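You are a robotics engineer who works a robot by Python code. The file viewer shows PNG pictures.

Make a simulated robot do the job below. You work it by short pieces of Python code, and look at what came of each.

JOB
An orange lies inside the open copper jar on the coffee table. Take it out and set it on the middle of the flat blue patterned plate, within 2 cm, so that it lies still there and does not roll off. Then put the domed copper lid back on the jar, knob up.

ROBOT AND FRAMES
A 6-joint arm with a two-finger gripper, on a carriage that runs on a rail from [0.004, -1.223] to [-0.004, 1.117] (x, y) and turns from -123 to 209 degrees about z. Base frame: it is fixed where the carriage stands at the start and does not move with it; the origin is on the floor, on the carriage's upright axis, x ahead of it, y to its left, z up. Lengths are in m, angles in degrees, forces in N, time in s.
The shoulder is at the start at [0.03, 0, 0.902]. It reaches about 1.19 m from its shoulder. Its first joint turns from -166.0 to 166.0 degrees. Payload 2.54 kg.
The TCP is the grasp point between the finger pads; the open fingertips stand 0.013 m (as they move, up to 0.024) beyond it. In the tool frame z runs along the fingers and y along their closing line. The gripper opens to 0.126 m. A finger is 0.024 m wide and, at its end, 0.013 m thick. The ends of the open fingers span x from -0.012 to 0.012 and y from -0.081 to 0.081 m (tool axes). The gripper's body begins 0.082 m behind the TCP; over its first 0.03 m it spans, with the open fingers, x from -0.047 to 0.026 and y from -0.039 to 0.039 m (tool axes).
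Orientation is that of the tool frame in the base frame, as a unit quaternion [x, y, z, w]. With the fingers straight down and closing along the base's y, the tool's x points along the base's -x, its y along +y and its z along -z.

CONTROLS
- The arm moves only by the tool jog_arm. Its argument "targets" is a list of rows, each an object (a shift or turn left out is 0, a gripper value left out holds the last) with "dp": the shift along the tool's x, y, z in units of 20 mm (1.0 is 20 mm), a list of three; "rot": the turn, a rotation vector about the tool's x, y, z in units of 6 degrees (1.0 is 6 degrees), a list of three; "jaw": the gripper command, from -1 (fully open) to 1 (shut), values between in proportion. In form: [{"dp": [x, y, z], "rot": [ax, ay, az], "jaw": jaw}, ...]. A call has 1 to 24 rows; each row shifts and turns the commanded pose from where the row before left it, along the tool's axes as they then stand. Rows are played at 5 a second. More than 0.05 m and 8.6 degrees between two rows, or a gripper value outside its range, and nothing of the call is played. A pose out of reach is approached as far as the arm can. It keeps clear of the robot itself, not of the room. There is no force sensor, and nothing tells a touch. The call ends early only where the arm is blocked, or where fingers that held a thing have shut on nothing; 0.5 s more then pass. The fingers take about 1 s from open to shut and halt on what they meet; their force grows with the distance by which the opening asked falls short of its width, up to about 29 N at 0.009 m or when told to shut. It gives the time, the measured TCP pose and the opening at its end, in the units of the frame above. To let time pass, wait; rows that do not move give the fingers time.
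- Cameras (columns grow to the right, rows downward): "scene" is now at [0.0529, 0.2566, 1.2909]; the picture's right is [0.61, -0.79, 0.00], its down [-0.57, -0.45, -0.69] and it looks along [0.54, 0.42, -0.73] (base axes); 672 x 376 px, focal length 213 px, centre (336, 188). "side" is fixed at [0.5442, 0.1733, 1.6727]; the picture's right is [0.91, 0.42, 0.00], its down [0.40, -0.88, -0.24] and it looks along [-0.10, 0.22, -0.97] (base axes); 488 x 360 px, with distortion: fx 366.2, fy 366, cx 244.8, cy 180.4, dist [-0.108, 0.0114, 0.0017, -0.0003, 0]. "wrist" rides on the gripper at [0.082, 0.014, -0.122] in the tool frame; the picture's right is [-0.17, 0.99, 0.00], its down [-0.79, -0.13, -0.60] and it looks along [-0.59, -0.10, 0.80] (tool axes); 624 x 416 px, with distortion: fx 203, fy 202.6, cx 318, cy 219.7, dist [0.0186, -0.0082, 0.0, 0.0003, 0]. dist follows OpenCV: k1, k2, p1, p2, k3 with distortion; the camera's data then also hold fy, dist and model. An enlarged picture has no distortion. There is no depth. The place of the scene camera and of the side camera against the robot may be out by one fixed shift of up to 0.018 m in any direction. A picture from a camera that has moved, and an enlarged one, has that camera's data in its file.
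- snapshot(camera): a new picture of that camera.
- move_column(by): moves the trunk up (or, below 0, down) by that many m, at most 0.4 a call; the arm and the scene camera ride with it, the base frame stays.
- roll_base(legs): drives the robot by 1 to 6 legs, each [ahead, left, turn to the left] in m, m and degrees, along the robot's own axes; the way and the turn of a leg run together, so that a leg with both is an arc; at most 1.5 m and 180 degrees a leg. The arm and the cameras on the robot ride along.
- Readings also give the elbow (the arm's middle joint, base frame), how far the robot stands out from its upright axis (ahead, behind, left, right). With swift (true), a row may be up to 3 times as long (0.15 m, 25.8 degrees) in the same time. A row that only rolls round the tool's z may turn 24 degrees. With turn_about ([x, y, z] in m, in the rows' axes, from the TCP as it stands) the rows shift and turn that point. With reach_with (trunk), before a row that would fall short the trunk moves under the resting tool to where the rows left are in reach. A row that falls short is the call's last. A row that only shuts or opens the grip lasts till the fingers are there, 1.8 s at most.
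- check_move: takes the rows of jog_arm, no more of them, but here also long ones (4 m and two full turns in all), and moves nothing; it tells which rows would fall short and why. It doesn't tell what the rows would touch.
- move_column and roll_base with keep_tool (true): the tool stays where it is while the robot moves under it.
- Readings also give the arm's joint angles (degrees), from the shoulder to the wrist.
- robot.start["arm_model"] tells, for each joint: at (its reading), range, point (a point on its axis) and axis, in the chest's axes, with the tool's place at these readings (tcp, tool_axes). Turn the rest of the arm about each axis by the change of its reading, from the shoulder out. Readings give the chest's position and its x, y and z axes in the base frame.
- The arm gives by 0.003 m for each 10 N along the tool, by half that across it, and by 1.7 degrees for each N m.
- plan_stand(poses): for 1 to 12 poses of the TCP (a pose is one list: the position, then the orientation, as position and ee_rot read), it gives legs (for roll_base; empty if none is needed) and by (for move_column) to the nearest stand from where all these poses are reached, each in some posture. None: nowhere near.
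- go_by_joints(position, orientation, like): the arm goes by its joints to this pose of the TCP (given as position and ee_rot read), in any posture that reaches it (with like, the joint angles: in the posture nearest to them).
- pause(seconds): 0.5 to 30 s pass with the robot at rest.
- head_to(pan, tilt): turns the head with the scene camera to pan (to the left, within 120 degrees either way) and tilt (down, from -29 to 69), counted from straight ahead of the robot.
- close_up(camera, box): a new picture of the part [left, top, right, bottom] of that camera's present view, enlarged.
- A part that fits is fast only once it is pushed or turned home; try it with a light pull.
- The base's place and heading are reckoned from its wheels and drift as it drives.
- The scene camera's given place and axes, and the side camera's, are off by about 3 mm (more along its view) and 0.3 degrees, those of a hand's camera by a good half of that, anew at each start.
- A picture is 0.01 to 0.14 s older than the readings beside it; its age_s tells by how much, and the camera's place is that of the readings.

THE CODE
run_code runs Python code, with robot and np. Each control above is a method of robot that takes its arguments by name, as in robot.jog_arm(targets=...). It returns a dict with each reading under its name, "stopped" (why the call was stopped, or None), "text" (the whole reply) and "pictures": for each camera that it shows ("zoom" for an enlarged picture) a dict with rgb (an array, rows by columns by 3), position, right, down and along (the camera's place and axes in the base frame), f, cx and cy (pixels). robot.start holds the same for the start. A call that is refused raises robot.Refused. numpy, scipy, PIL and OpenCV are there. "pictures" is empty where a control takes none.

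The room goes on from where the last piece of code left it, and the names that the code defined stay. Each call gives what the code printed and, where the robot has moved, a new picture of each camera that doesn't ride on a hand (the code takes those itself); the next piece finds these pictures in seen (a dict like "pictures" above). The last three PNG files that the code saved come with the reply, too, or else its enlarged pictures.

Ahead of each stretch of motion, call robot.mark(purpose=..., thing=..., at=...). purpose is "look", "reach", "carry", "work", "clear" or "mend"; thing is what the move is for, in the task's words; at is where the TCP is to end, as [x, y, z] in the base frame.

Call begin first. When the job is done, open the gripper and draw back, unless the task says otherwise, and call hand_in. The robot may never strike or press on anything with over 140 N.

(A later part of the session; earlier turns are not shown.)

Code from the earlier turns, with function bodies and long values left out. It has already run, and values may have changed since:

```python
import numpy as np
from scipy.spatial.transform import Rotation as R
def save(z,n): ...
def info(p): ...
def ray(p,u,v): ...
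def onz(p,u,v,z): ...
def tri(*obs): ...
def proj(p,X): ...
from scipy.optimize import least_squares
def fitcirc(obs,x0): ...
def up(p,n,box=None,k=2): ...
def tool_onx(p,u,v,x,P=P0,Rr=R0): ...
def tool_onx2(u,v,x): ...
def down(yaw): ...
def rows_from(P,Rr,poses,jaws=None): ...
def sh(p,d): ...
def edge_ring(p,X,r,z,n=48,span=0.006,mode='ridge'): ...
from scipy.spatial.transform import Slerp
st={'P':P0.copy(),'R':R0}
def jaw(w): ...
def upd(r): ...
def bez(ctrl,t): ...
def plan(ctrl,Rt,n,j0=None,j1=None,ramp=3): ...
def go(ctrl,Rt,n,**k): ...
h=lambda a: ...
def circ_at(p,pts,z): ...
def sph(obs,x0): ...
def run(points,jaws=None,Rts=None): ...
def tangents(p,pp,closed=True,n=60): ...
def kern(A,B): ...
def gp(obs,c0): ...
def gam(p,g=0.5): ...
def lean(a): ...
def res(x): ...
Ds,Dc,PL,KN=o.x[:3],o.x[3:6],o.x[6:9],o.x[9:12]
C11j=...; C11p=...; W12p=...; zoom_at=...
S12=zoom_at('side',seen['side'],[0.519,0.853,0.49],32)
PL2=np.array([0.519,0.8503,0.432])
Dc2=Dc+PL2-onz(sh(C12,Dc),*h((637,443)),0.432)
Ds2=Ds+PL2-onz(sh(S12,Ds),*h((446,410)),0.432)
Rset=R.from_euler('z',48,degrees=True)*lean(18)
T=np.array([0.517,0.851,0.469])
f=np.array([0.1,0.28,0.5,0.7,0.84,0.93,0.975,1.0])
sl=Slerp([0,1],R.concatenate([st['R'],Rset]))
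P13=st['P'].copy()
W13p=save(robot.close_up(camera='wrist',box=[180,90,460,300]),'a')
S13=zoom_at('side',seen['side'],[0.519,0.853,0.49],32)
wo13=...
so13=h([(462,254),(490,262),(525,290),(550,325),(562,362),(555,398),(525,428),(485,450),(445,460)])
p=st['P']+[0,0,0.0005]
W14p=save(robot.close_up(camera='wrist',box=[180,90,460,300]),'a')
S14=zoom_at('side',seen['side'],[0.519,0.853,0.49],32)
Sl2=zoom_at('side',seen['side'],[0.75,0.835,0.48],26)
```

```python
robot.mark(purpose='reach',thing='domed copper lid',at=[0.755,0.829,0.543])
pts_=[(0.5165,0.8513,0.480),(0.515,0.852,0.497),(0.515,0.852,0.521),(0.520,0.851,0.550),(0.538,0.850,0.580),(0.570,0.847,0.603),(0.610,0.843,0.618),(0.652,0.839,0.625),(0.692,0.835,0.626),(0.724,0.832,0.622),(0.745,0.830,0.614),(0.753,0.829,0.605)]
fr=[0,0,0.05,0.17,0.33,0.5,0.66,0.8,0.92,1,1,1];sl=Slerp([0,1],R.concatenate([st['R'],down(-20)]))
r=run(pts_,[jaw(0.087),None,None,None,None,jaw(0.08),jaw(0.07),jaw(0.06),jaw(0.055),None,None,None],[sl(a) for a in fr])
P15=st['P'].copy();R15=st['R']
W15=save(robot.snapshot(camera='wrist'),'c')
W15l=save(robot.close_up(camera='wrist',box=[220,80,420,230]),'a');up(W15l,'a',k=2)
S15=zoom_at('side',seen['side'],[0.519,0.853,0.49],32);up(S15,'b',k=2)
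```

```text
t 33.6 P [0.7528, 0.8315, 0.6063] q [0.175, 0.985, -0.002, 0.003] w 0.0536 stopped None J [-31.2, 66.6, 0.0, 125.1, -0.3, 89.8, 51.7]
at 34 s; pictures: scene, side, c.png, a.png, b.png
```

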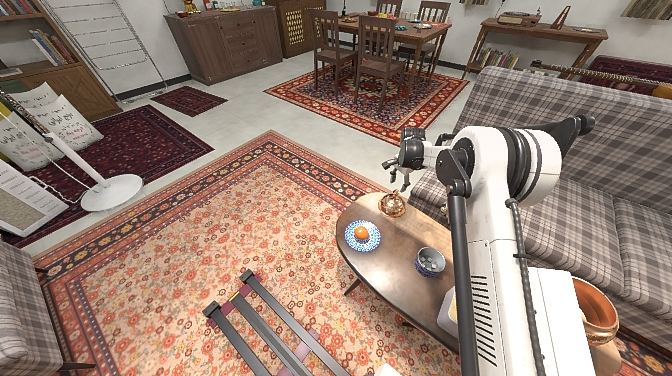

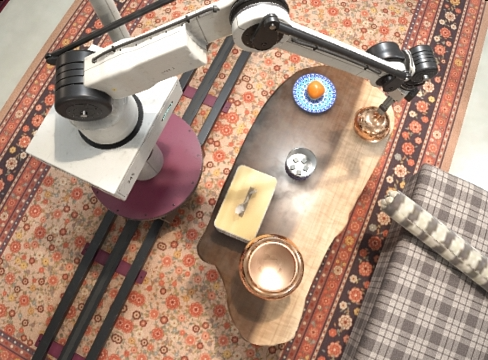

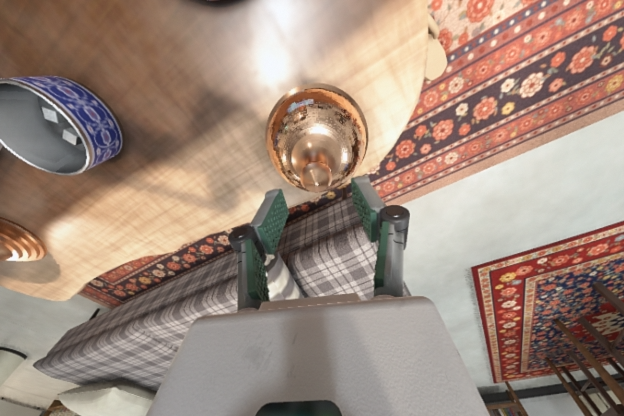

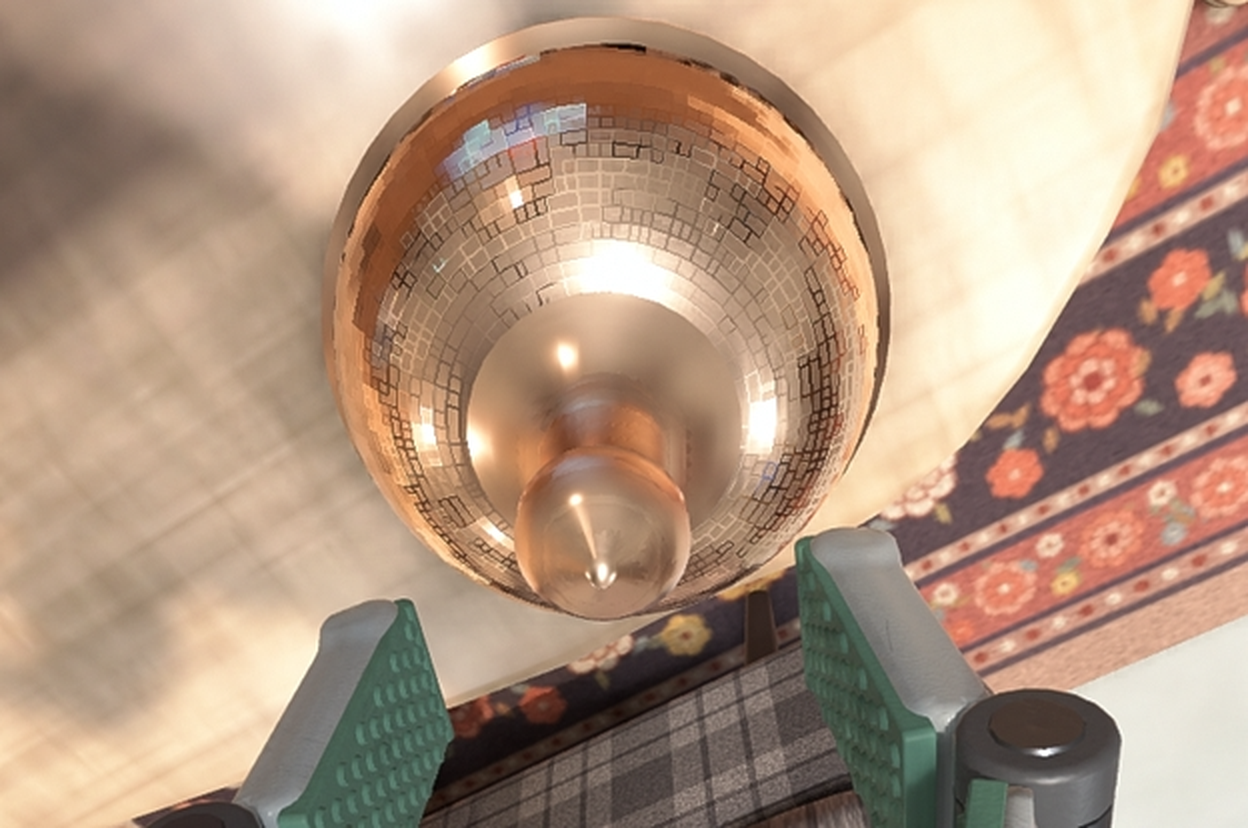

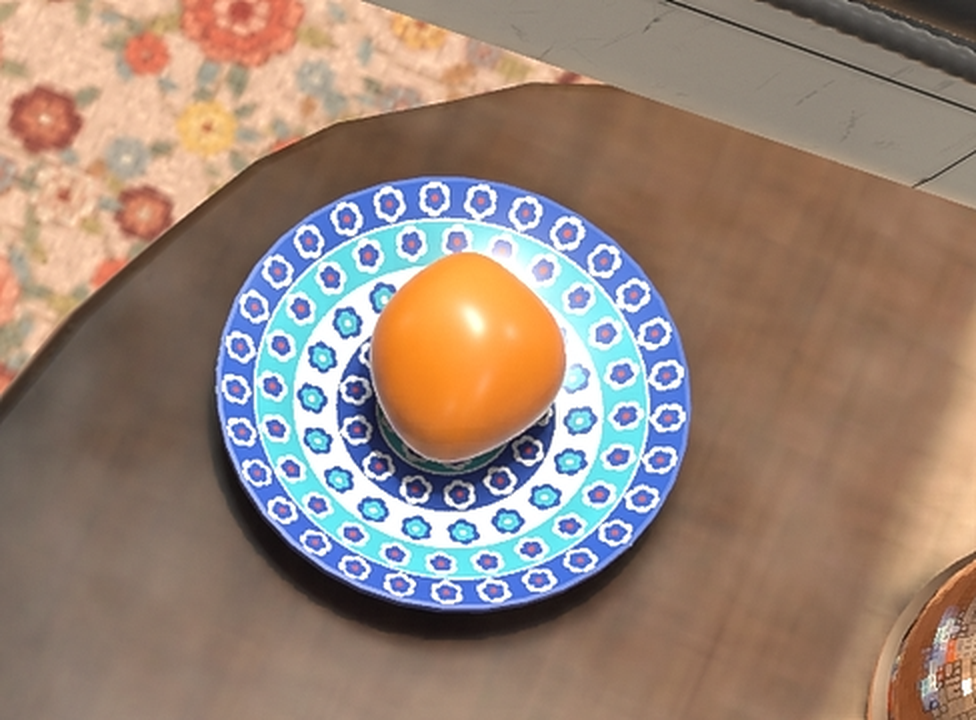

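```python
print('orange offset',onz(sh(S15,Ds2),*h((467,356)),0.465)-onz(sh(S12,Ds2),*h((446,410)),0.434))
t3=lambda a:np.array(a,float)/3-0.333
wb=h([(515,535),(692,535),(603,447),(603,619),(540,473),(666,473),(541,594),(665,595)])
sb=t3([(775,360),(973,360),(872,269),(878,454)])
cb=h([(780,169),(843,171),(810,141),(812,198)])
print('ball',sph([(W15l,wb),(sh(Sl2,Ds2),sb),(sh(C11p,Dc2),cb)],[*KN,0.016]))
print('tip',tri((W15l,*h((601,575))),(sh(Sl2,Ds2),*t3((909,316)))))
wc=h([(468,420),(742,420),(605,292),(510,332),(700,328),(500,505),(715,500)])
sc=t3([(603,470),(785,636),(941,490),(660,593),(650,355),(890,598)])
print('collar',fitcirc([(W15l,wc),(sh(Sl2,Ds2),sc)],[0.755,0.83,0.5,0.03]))
wf=h([(322,305),(894,300),(608,15),(400,108),(810,100),(338,215),(878,205)])
sf=t3([(262,580),(700,984),(330,760),(500,915),(900,925),(1020,760),(300,420)])
w14f=h([(670,727),(700,680),(770,650),(850,637),(960,652),(1006,690)])
print('flange',fitcirc([(W15l,wf),(sh(Sl2,Ds2),sf),(W14p,w14f)],[0.755,0.83,0.435,0.07]),fitcirc([(W15l,wf),(W14p,w14f)],[0.755,0.83,0.435,0.07]))
for z in (0.43,0.435,0.44):print(z,circ_at(W15l,wf,z))
up(C11j,'a',k=2)
```

```text
orange offset [-0.0002294   0.00404459  0.031     ]
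ball (array([0.7556, 0.8276, 0.5411, 0.0155]), np.float64(0.0013))
tip (array([0.75511022, 0.82802811, 0.55807577]), [np.float64(0.0008861490128054791), np.float64(0.0008861490128053193)])
collar (array([0.7553281 , 0.82815615, 0.49296981, 0.02918611]), np.float64(0.0015840566098792516))
flange (array([0.75484854, 0.8286887 , 0.43400936, 0.07115703]), np.float64(0.006056621376996196)) (array([0.75527661, 0.82725093, 0.43387786, 0.0722485 ]), np.float64(0.005834837286307223))
0.43 (array([0.7567, 0.8274, 0.0736]), np.float64(0.0003))
0.435 (array([0.7554, 0.8281, 0.0724]), np.float64(0.0003))
0.44 (array([0.7541, 0.8289, 0.0711]), np.float64(0.0003))
at 34 s; pictures: a.png
```

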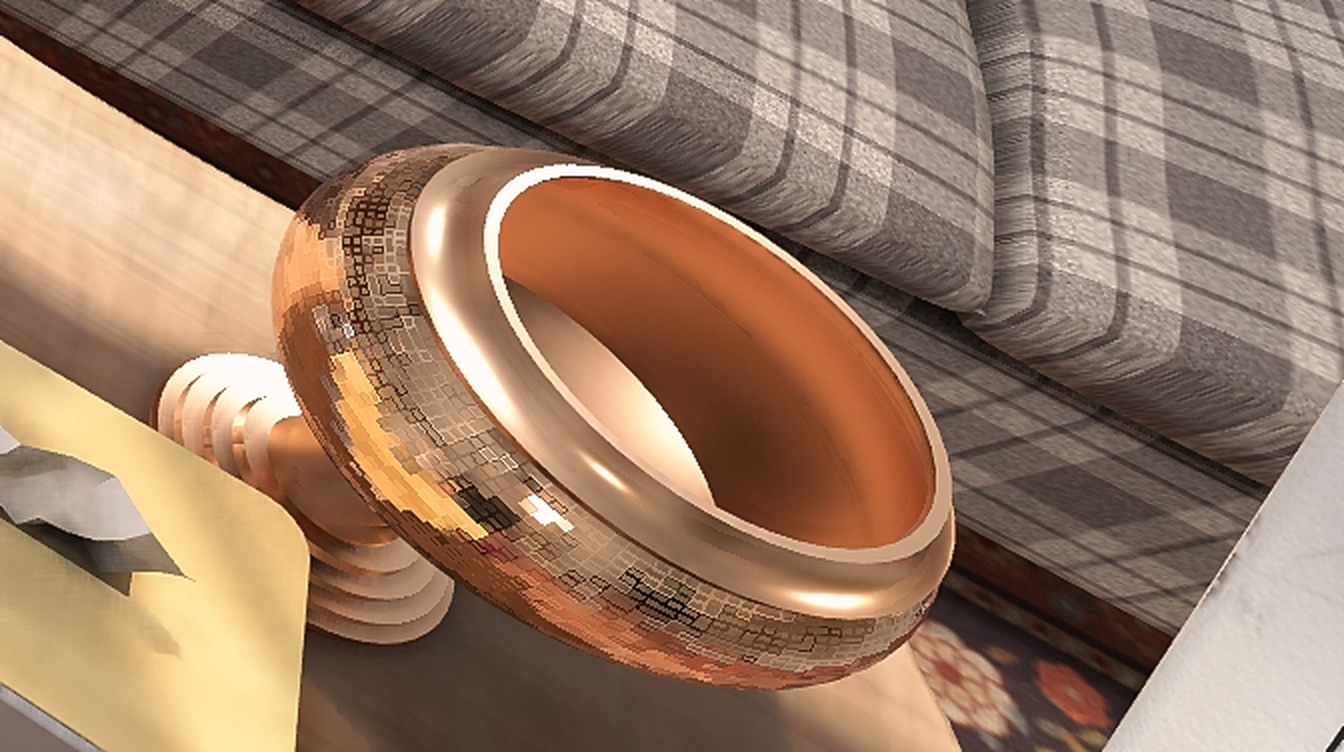

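```python
c11o=h([(484,245),(575,164),(951,500),(870,562),(500,190),(935,540),(760,232),(620,460)])
print('jar now',circ_at(sh(C11j,Dc),c11o,0.652),circ_at(sh(C11j,Dc2),c11o,0.652))
T=np.array([0.7552,0.8274,0.539])
robot.mark(purpose='reach',thing='domed copper lid',at=T.tolist())
st['R']=down(-20);st['P']=np.array([0.7529,0.8307,0.6060])
r=run([[0.754,0.829,0.598],[0.755,0.8278,0.583],[0.7552,0.8274,0.566],[0.7552,0.8274,0.551],[0.7552,0.8274,0.542],T],[None,None,None,jaw(0.05),jaw(0.046),None])
P16=st['P'].copy();R16=st['R']
W16l=save(robot.close_up(camera='wrist',box=[200,85,440,275]),'a');up(W16l,'a',k=2)
```

```text
jar now (array([0.6092, 0.2094, 0.0664]), np.float64(0.0017)) (array([0.6098, 0.2067, 0.0664]), np.float64(0.0017))
t 35.3 P [0.7567, 0.8273, 0.5375] q [0.176, 0.984, 0.0, 0.003] w 0.0447 stopped None J [-30.8, 73.0, 0.0, 129.0, -0.3, 89.7, 51.4]
at 35 s; pictures: scene, side, a.png
```

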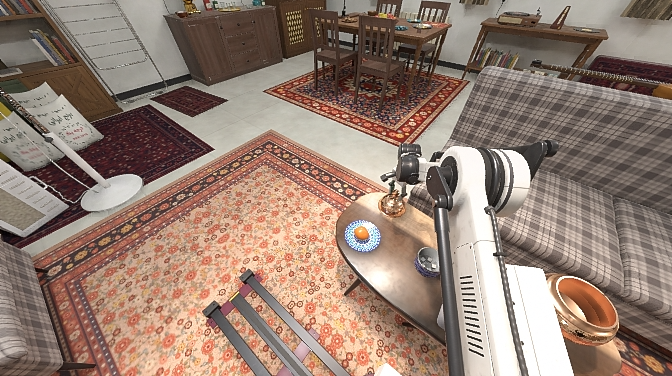

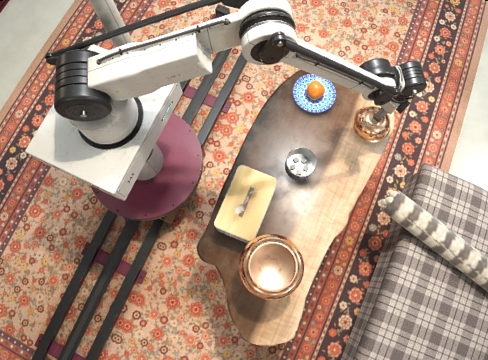

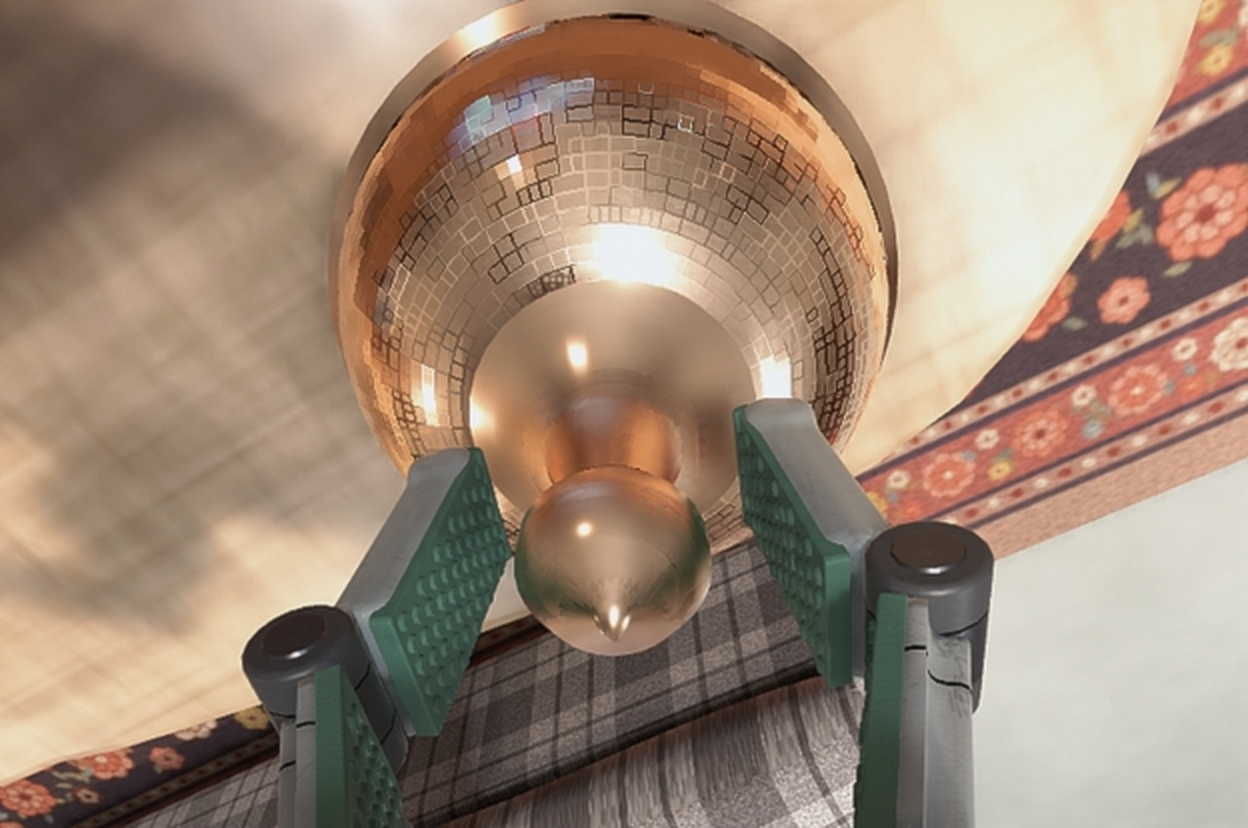

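```python
wb16=h([(514,562),(711,562),(612,464),(612,655),(543,493),(682,494),(543,629),(682,629)])
print(sph([(W15l,wb),(W16l,wb16)],[*KN,0.016]))
st['R']=down(-20)
p=st['P']+[-0.001,0.0003,0.0015]
robot.mark(purpose='reach',thing='domed copper lid',at=p.round(4).tolist())
r=run([p,p],[jaw(0.034),1.0])
P17=st['P'].copy();R17=st['R']
W17l=save(robot.close_up(camera='wrist',box=[190,70,450,275]),'a');up(W17l,'a',k=2)
```

```text
(array([0.7541, 0.8287, 0.5434, 0.0153]), np.float64(0.0007))
t 36.1 P [0.7554, 0.8261, 0.539] q [0.176, 0.984, -0.001, 0.003] w 0.0196 stopped None J [-30.9, 72.7, 0.0, 129.0, -0.3, 89.8, 51.5]
at 36 s; pictures: scene, side, a.png
```

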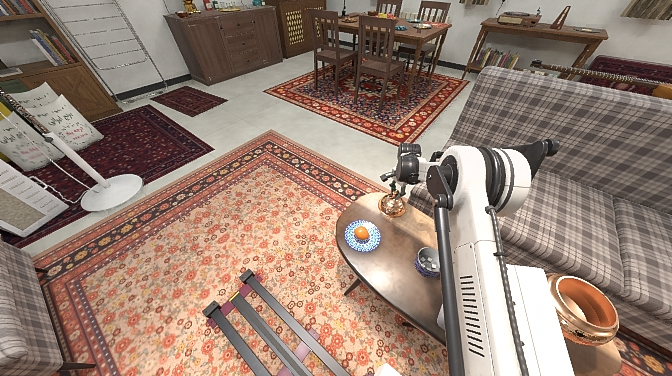

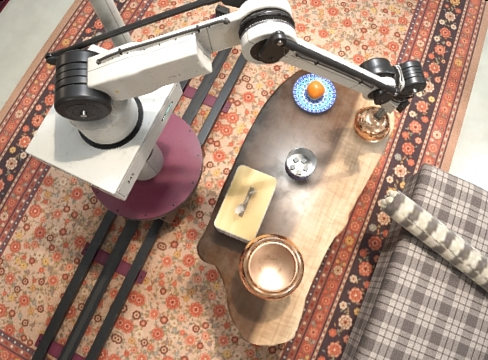

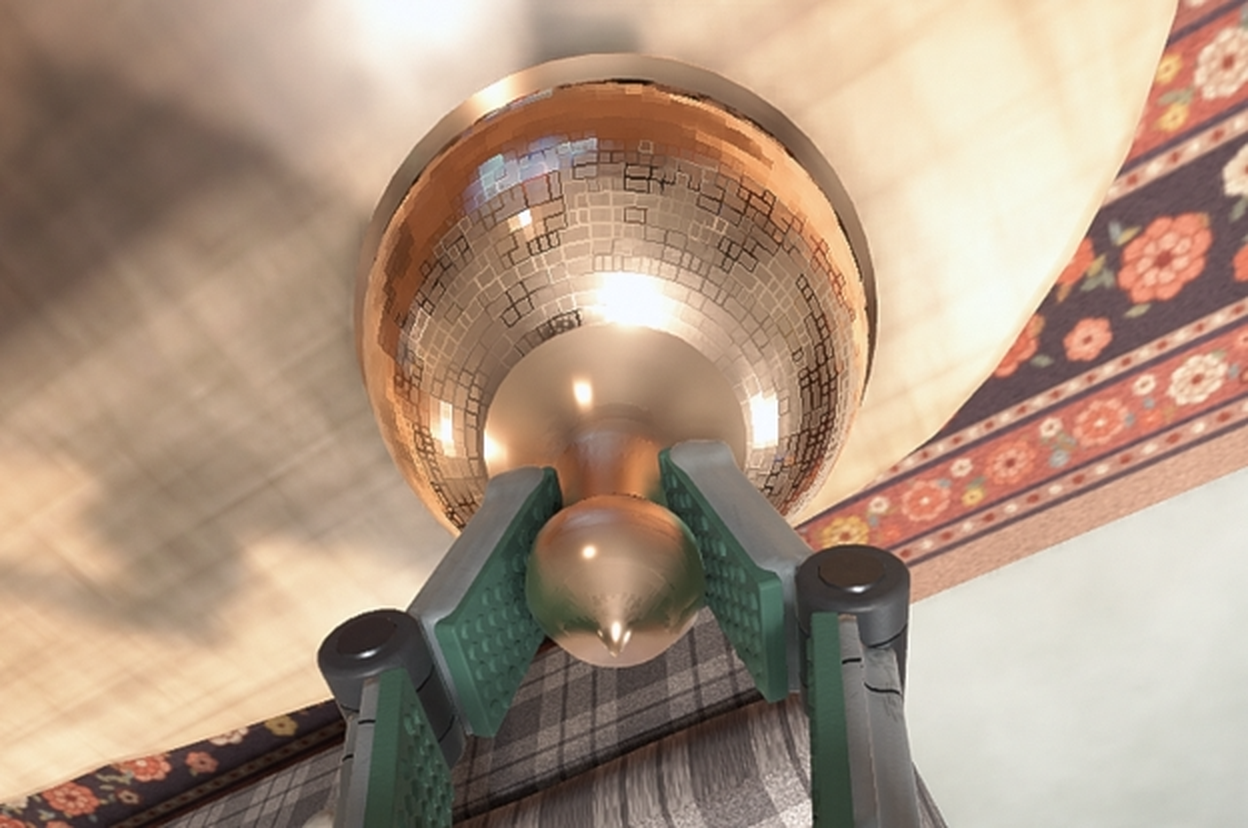

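```python
robot.mark(purpose='carry',thing='domed copper lid',at=[0.61,0.208,0.756])
st['R']=down(-20);p=st['P'].copy()
r=run([p+[0,0,0.005],p+[0,0,0.016],p+[-0.002,-0.002,0.030],p+[-0.004,-0.005,0.040]])
P18=st['P'].copy();R18=st['R']
W18l=save(robot.close_up(camera='wrist',box=[190,70,450,275]),'a');up(W18l,'a',k=2)
C18=zoom_at('scene',seen['scene'],[0.752,0.822,0.52],26);up(C18,'b',k=2)
```

```text
t 38.0 P [0.7511, 0.8209, 0.5815] q [0.176, 0.984, 0.0, 0.003] w 0.0196 stopped None J [-30.7, 68.1, 0.0, 127.8, -0.3, 89.7, 51.3]
at 38 s; pictures: scene, side, a.png, b.png
```

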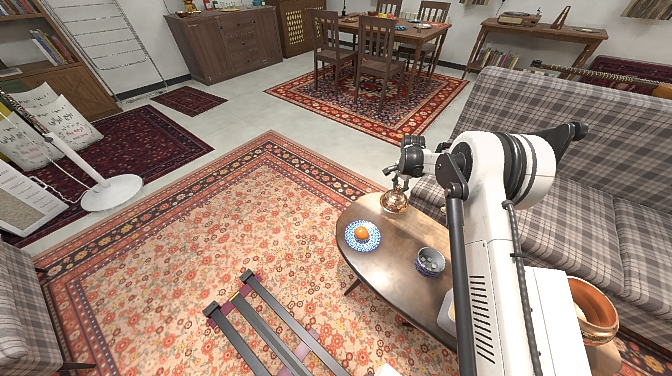

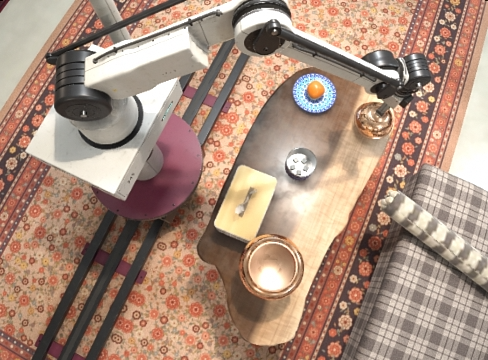

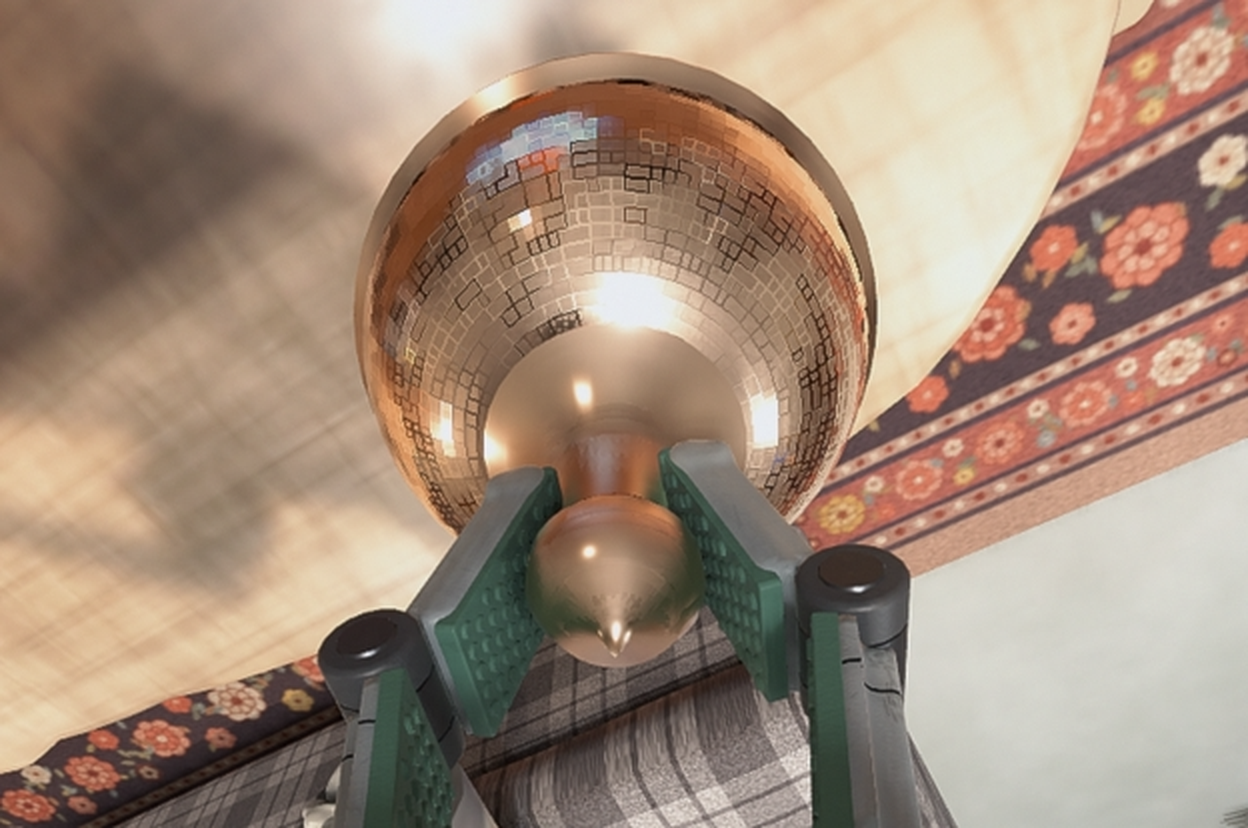

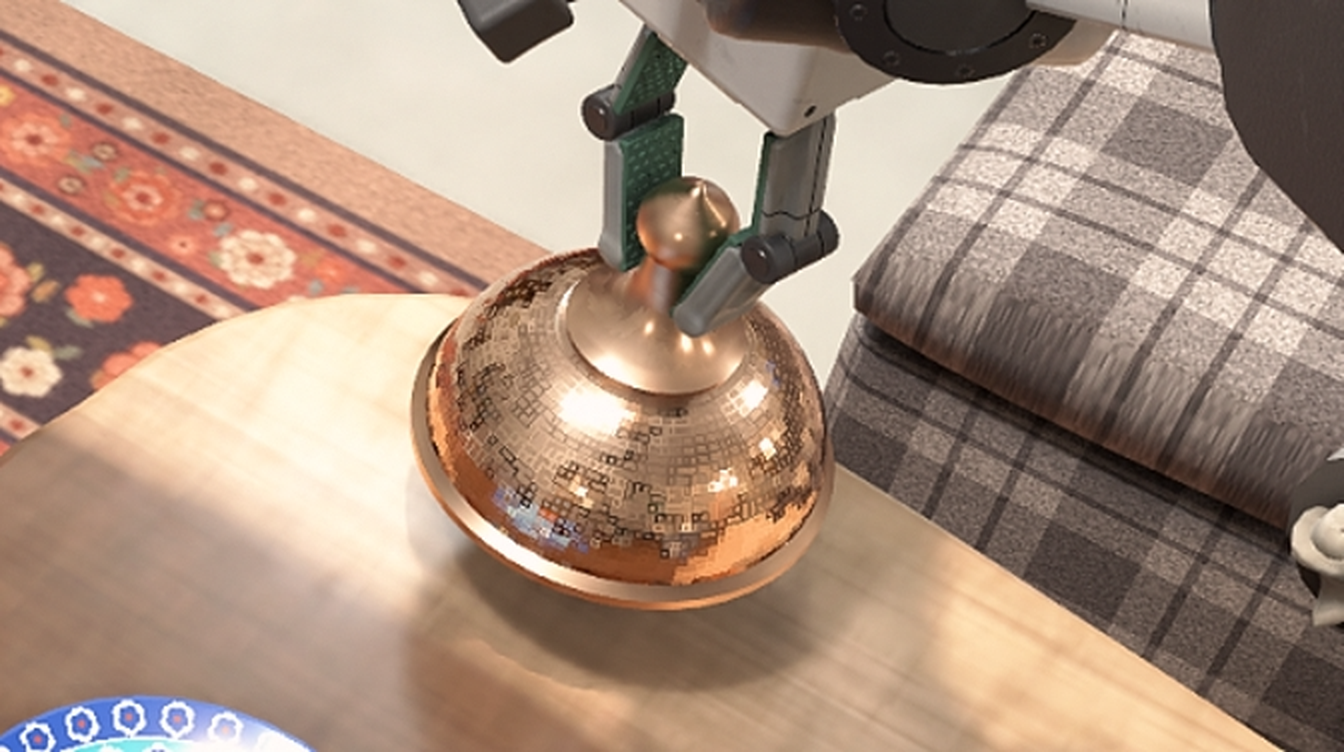

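```python
robot.mark(purpose='carry',thing='domed copper lid',at=[0.611,0.208,0.756])
st['R']=down(-20.2)
ctrl=[[0.725,0.73,0.78],[0.635,0.33,0.86],[0.611,0.208,0.792]]
rows,poses=plan(ctrl,down(-20.2),22,ramp=4)
print([p.round(3).tolist() for p,_ in poses][-9:],robot.check_move(targets=rows)['text'])
r=robot.jog_arm(targets=rows);upd(r)
P19=st['P'].copy();R19=st['R']
W19l=save(robot.close_up(camera='wrist',box=[215,50,425,200]),'a');up(W19l,'a',k=2)
C19=zoom_at('scene',seen['scene'],[0.611,0.208,0.68],55);up(C19,'b',k=2)
S19=save(robot.close_up(camera='side',box=[235,230,310,305]),'c');up(S19,'c',k=2)
```

```text
[[0.66, 0.435, 0.807], [0.651, 0.397, 0.812], [0.643, 0.359, 0.815], [0.635, 0.32, 0.816], [0.626, 0.282, 0.813], [0.62, 0.251, 0.808], [0.615, 0.229, 0.801], [0.612, 0.215, 0.796], [0.611, 0.208, 0.792]] every row is in reach
t 43.0 P [0.6134, 0.2072, 0.7885] q [0.176, 0.984, 0.0, 0.003] w 0.0196 stopped None J [17.6, 27.0, 0.0, 132.0, 0.0, 89.6, 2.9]
at 43 s; pictures: scene, side, a.png, b.png, c.png
```

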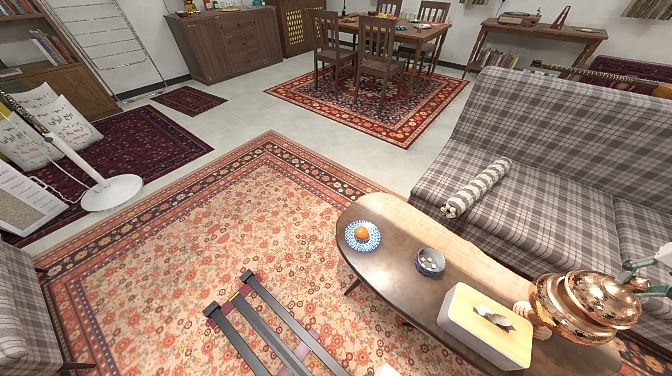

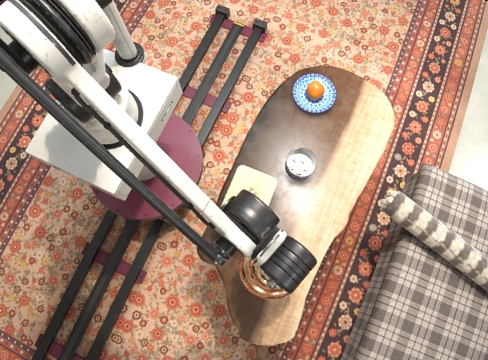

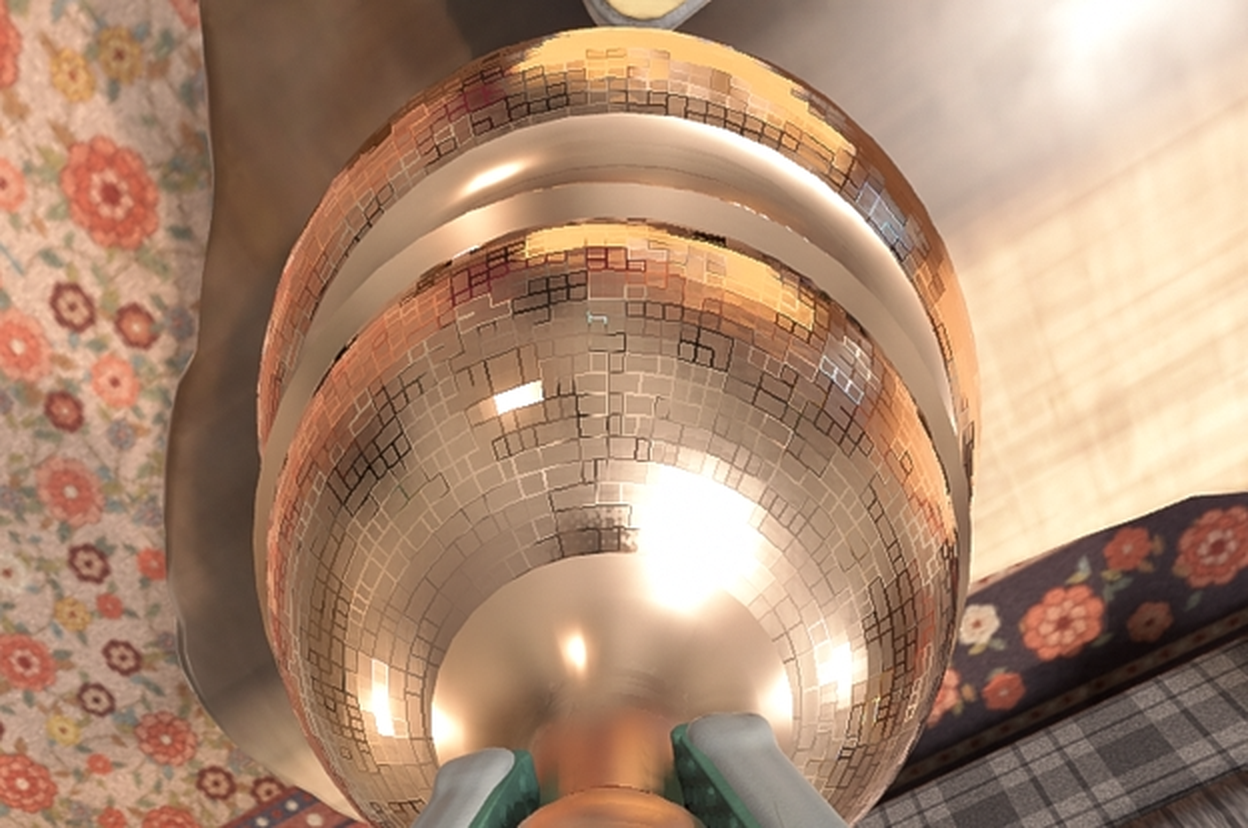

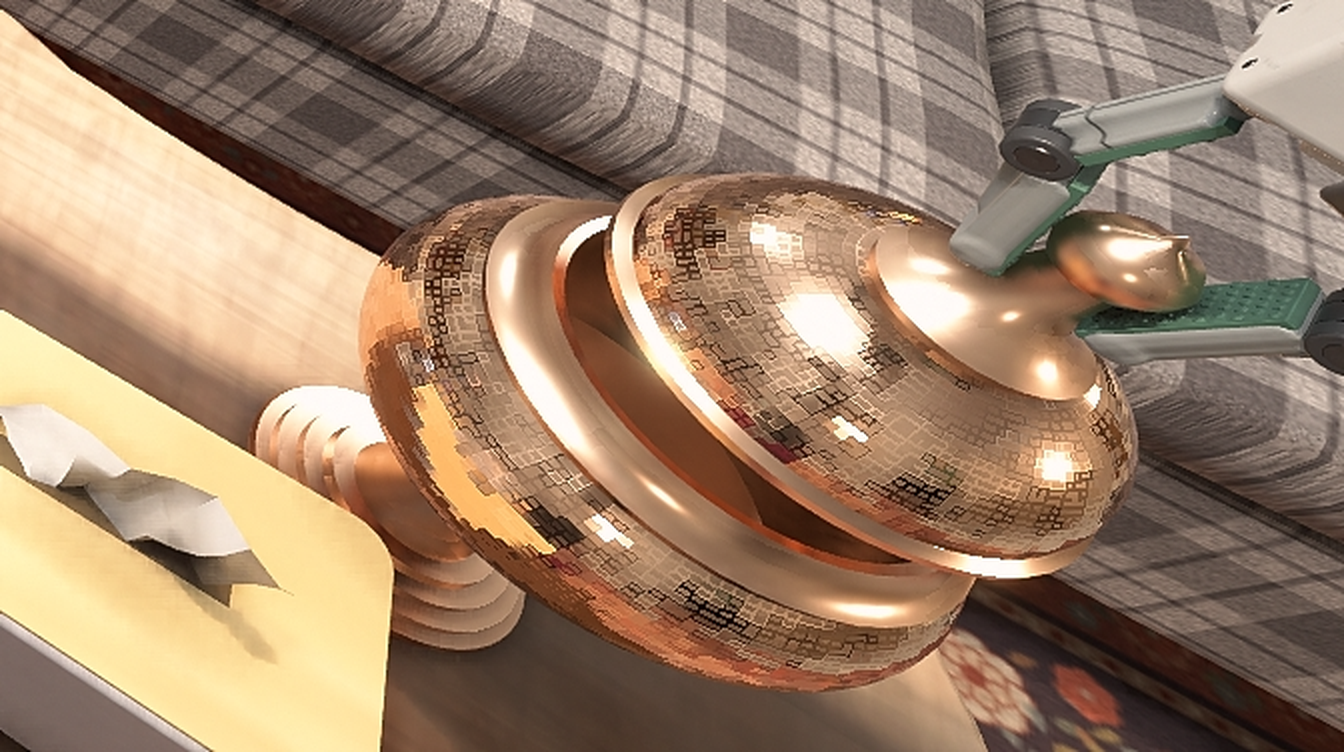

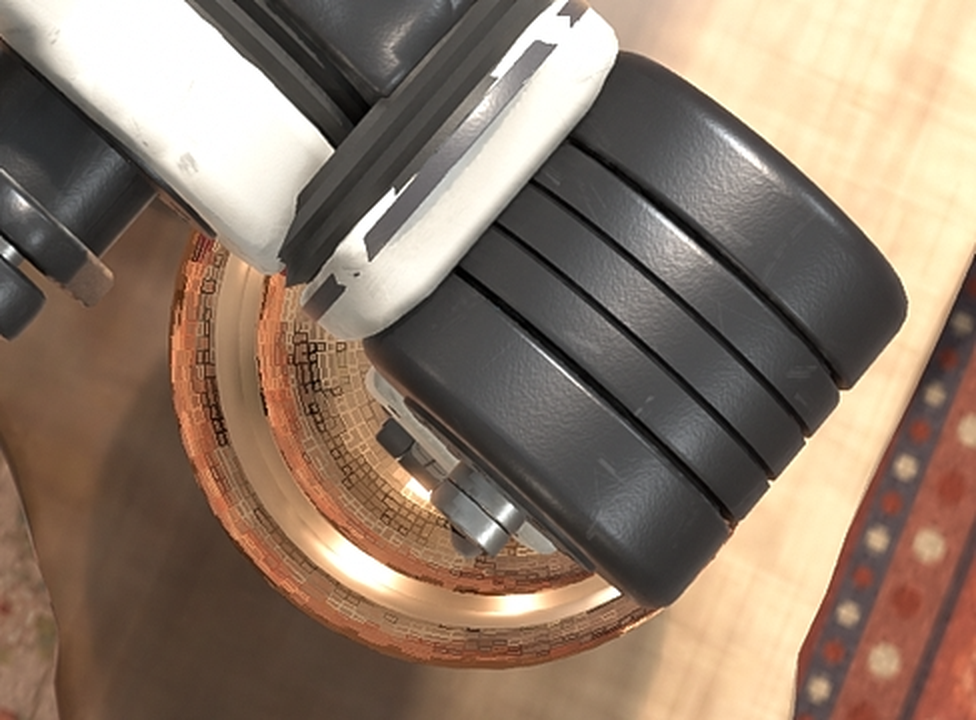

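```python
def circ_r(p,pp,z,rad):
    Q=np.array([onz(p,a,b,z) for a,b in pp])
    o=least_squares(lambda x:np.hypot(Q[:,0]-x[0],Q[:,1]-x[1])-rad,[0.612,0.208]);return o.x.round(4),np.abs(o.fun).max().round(4)
zf=P19[2]-0.104
f19=h([(254,530),(971,530),(612,181),(300,365),(400,243),(500,196),(730,198),(830,248),(925,365)])
s19=h([(620,112),(500,132),(410,185),(340,270),(740,130),(830,186),(905,275)])
b19=h([(257,410),(981,390),(620,27),(450,72),(340,170),(283,275),(790,72),(900,172),(958,280)])
print('flange',circ_at(W19l,f19,zf))
print('shoulder',circ_at(W19l,s19,0.633),circ_r(W19l,s19,0.633,0.0792))
print('bulge',circ_at(W19l,b19,0.600))
f17=h([(353,310),(879,310),(615,53),(430,130),(802,130),(372,215),(860,215)])
print('flange at grasp',circ_at(W17l,f17,0.435),P17)
cf=h([(606,255),(625,205),(670,177),(625,335),(700,430),(800,505),(900,558),(1000,579),(1060,568),(1090,545)])
print('scene flange',[circ_at(sh(C19,Dc),cf,z) for z in (zf-0.003,zf)],'rim',circ_at(sh(C11j,Dc),c11o,0.652))
print('scene ball',onz(sh(C19,Dc),*h((1126,261)),P19[2]+0.003))
print('side dome',circ_at(sh(S19,Ds),h([(268,275),(257,360),(272,440),(310,505),(375,562),(450,590),(520,594),(595,573)]),zf+0.012),'side shoulder',circ_at(sh(S19,Ds),h([(228,255),(213,350),(230,450),(280,535),(370,603),(480,629),(560,620),(625,595)]),0.633))
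```

```text
flange (array([0.6131, 0.2056, 0.0718]), np.float64(0.0005))
shoulder (array([0.6125, 0.2079, 0.0786]), np.float64(0.0005)) (array([0.6131, 0.2076]), np.float64(0.0004))
bulge (array([0.6138, 0.2071, 0.0936]), np.float64(0.0003))
flange at grasp (array([0.7572, 0.8263, 0.073 ]), np.float64(0.0001)) [0.7554 0.8261 0.539 ]
scene flange [(array([0.6106, 0.2054, 0.0711]), np.float64(0.0017)), (array([0.6078, 0.2075, 0.0708]), np.float64(0.0017))] rim (array([0.6092, 0.2094, 0.0664]), np.float64(0.0017))
scene ball [0.60831338 0.20697029 0.7915    ]
side dome (array([0.6123, 0.2051, 0.0646]), np.float64(0.0003)) side shoulder (array([0.614 , 0.2077, 0.0796]), np.float64(0.0005))
at 43 s; pictures: none, as the robot has not moved
```

```python
robot.mark(purpose='carry',thing='domed copper lid',at=[0.6138,0.2092,0.756])
st['R']=down(-20.2);p=st['P'].copy()
r=run([p+[0.0004,0.0014,-0.006],p+[0.0005,0.0021,-0.014],p+[0.0005,0.0021,-0.019]])
P20=st['P'].copy();R20=st['R']
W20l=save(robot.close_up(camera='wrist',box=[215,50,425,200]),'a');up(W20l,'a',k=2)
C20=zoom_at('scene',seen['scene'],[0.611,0.208,0.68],55);up(C20,'b',k=2)
S20=save(robot.close_up(camera='side',box=[235,230,310,305]),'c');up(S20,'c',k=2)
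```

```text
t 44.1 P [0.6128, 0.2096, 0.7698] q [0.176, 0.984, 0.0, 0.003] w 0.0196 stopped None J [17.4, 28.7, 0.0, 134.4, 0.0, 89.6, 3.2]
at 44 s; pictures: scene, side, a.png, b.png, c.png
```

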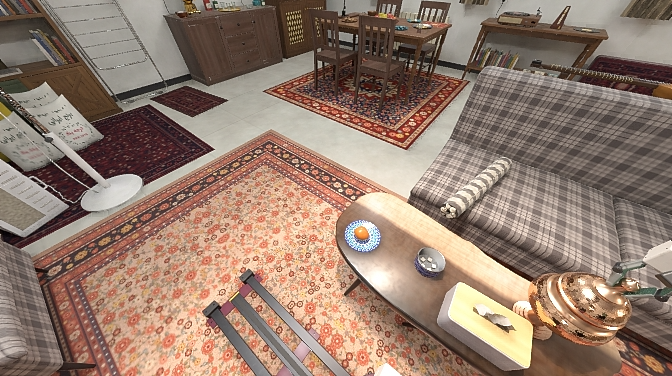

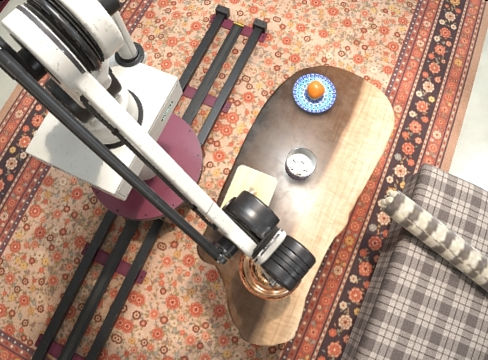

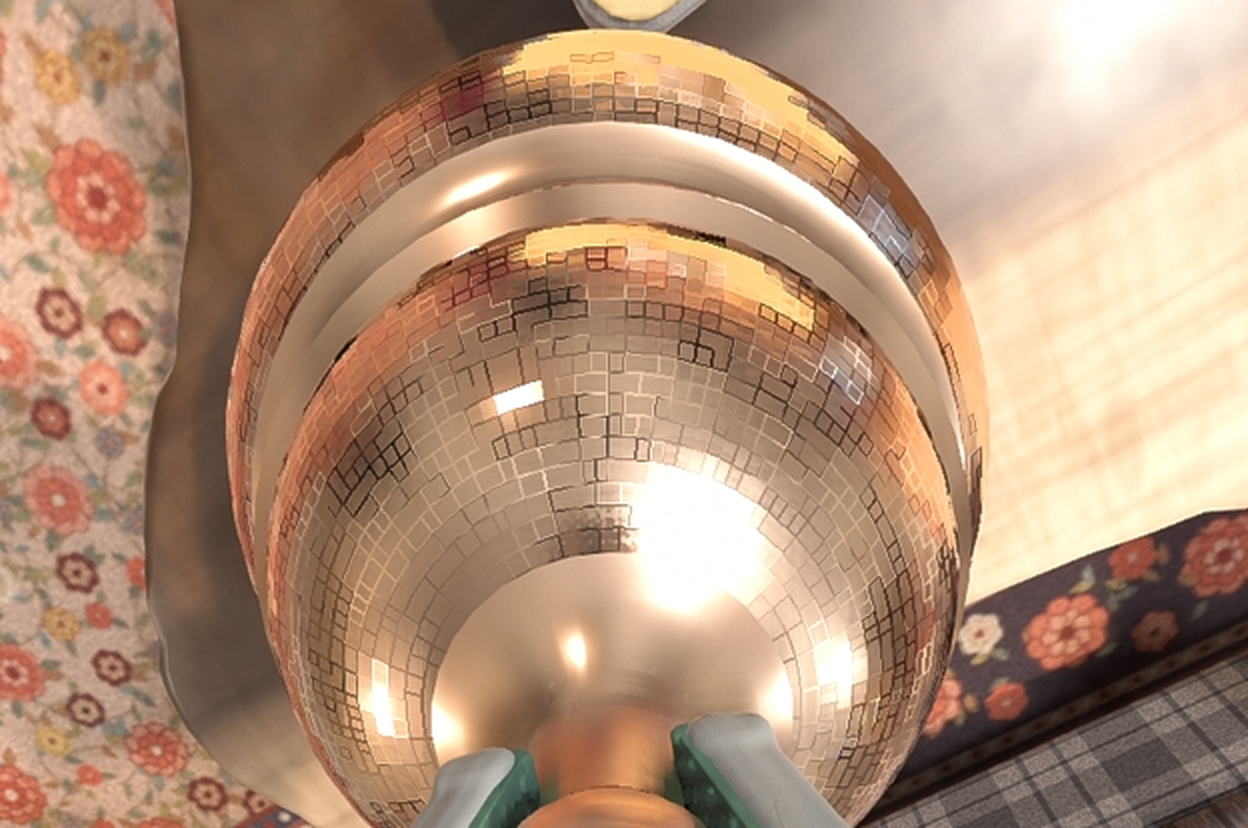

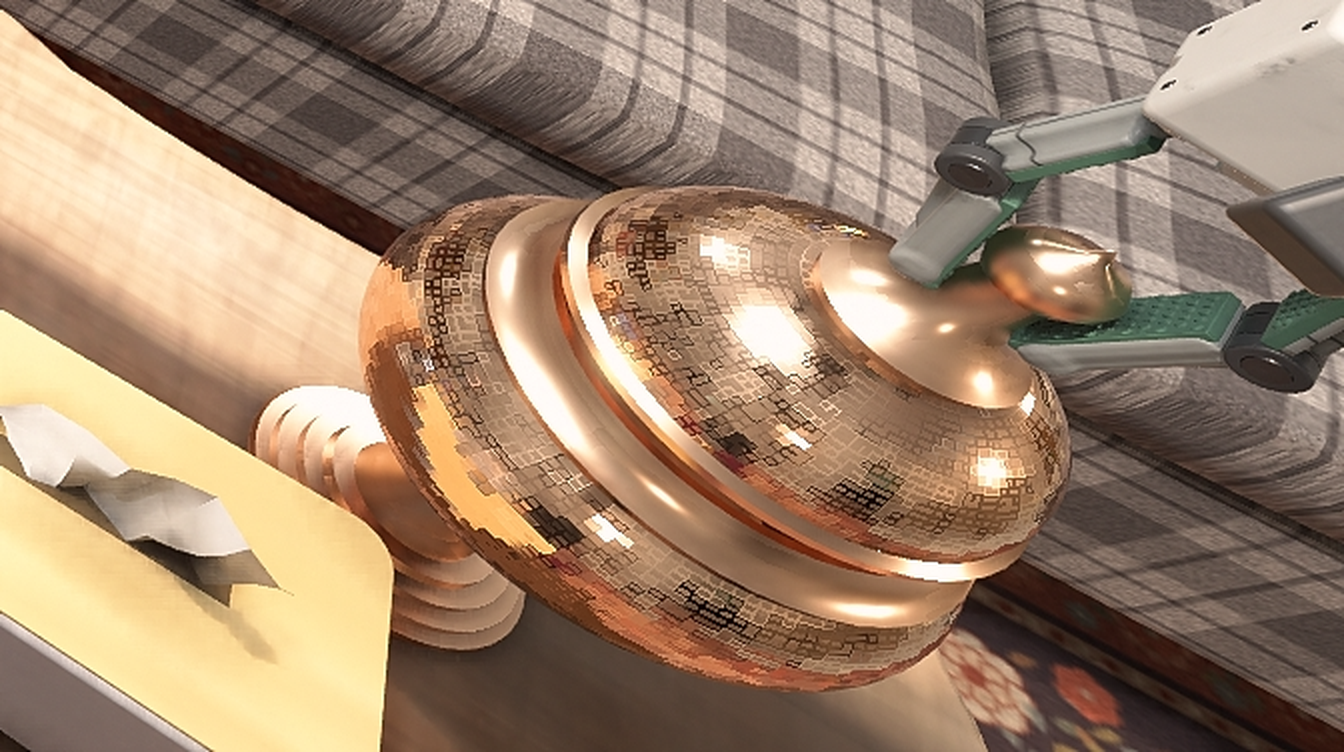

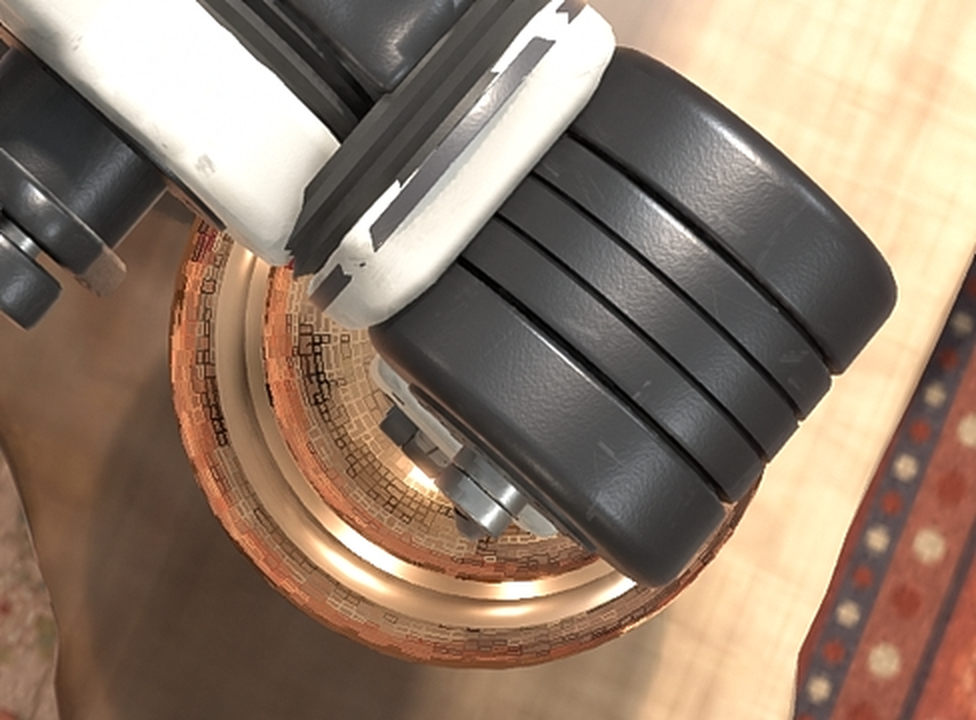

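```python
zf=P20[2]-0.104
print('flange',circ_at(W20l,f19,zf))
print('shoulder',circ_at(W20l,h([(610,121),(490,140),(395,195),(315,285),(265,395),(730,141),(825,200),(905,290),(955,400)]),0.633))
print('bulge',circ_at(W20l,h([(225,435),(990,425),(610,29),(440,70),(320,170),(255,290),(780,70),(895,172),(962,290)]),0.600))
print('side dome',circ_at(sh(S20,Ds),h([(272,275),(262,350),(277,430),(315,497),(378,551),(450,578),(520,581),(590,562)]),zf+0.012))
```

```text
flange (array([0.6141, 0.2087, 0.0719]), np.float64(0.0005))
shoulder (array([0.6141, 0.2079, 0.0792]), np.float64(0.0004))
bulge (array([0.6145, 0.2074, 0.0938]), np.float64(0.0008))
side dome (array([0.6127, 0.2071, 0.0641]), np.float64(0.0002))
at 44 s; pictures: none, as the robot has not moved
```

```python
robot.mark(purpose='carry',thing='domed copper lid',at=[0.6133,0.2093,0.757])
st['R']=down(-20.2);p=st['P'].copy()
r=run([p+[0.0005,-0.0003,-0.005],p+[0.0005,-0.0003,-0.010],p+[0.0005,-0.0003,-0.0135],p+[0.0005,-0.0003,-0.016]])
P21=st['P'].copy();R21=st['R']
W21l=save(robot.close_up(camera='wrist',box=[215,50,425,200]),'a');up(W21l,'a',k=2)
C21=zoom_at('scene',seen['scene'],[0.611,0.208,0.68],55);up(C21,'b',k=2)
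S21=save(robot.close_up(camera='side',box=[235,230,310,305]),'c');up(S21,'c',k=2)
```

```text
t 45.1 P [0.6139, 0.2084, 0.7587] q [0.176, 0.984, -0.001, 0.003] w 0.0196 stopped None J [17.3, 29.8, 0.0, 135.9, 0.0, 89.6, 3.2]
at 45 s; pictures: scene, side, a.png, b.png, c.png
```

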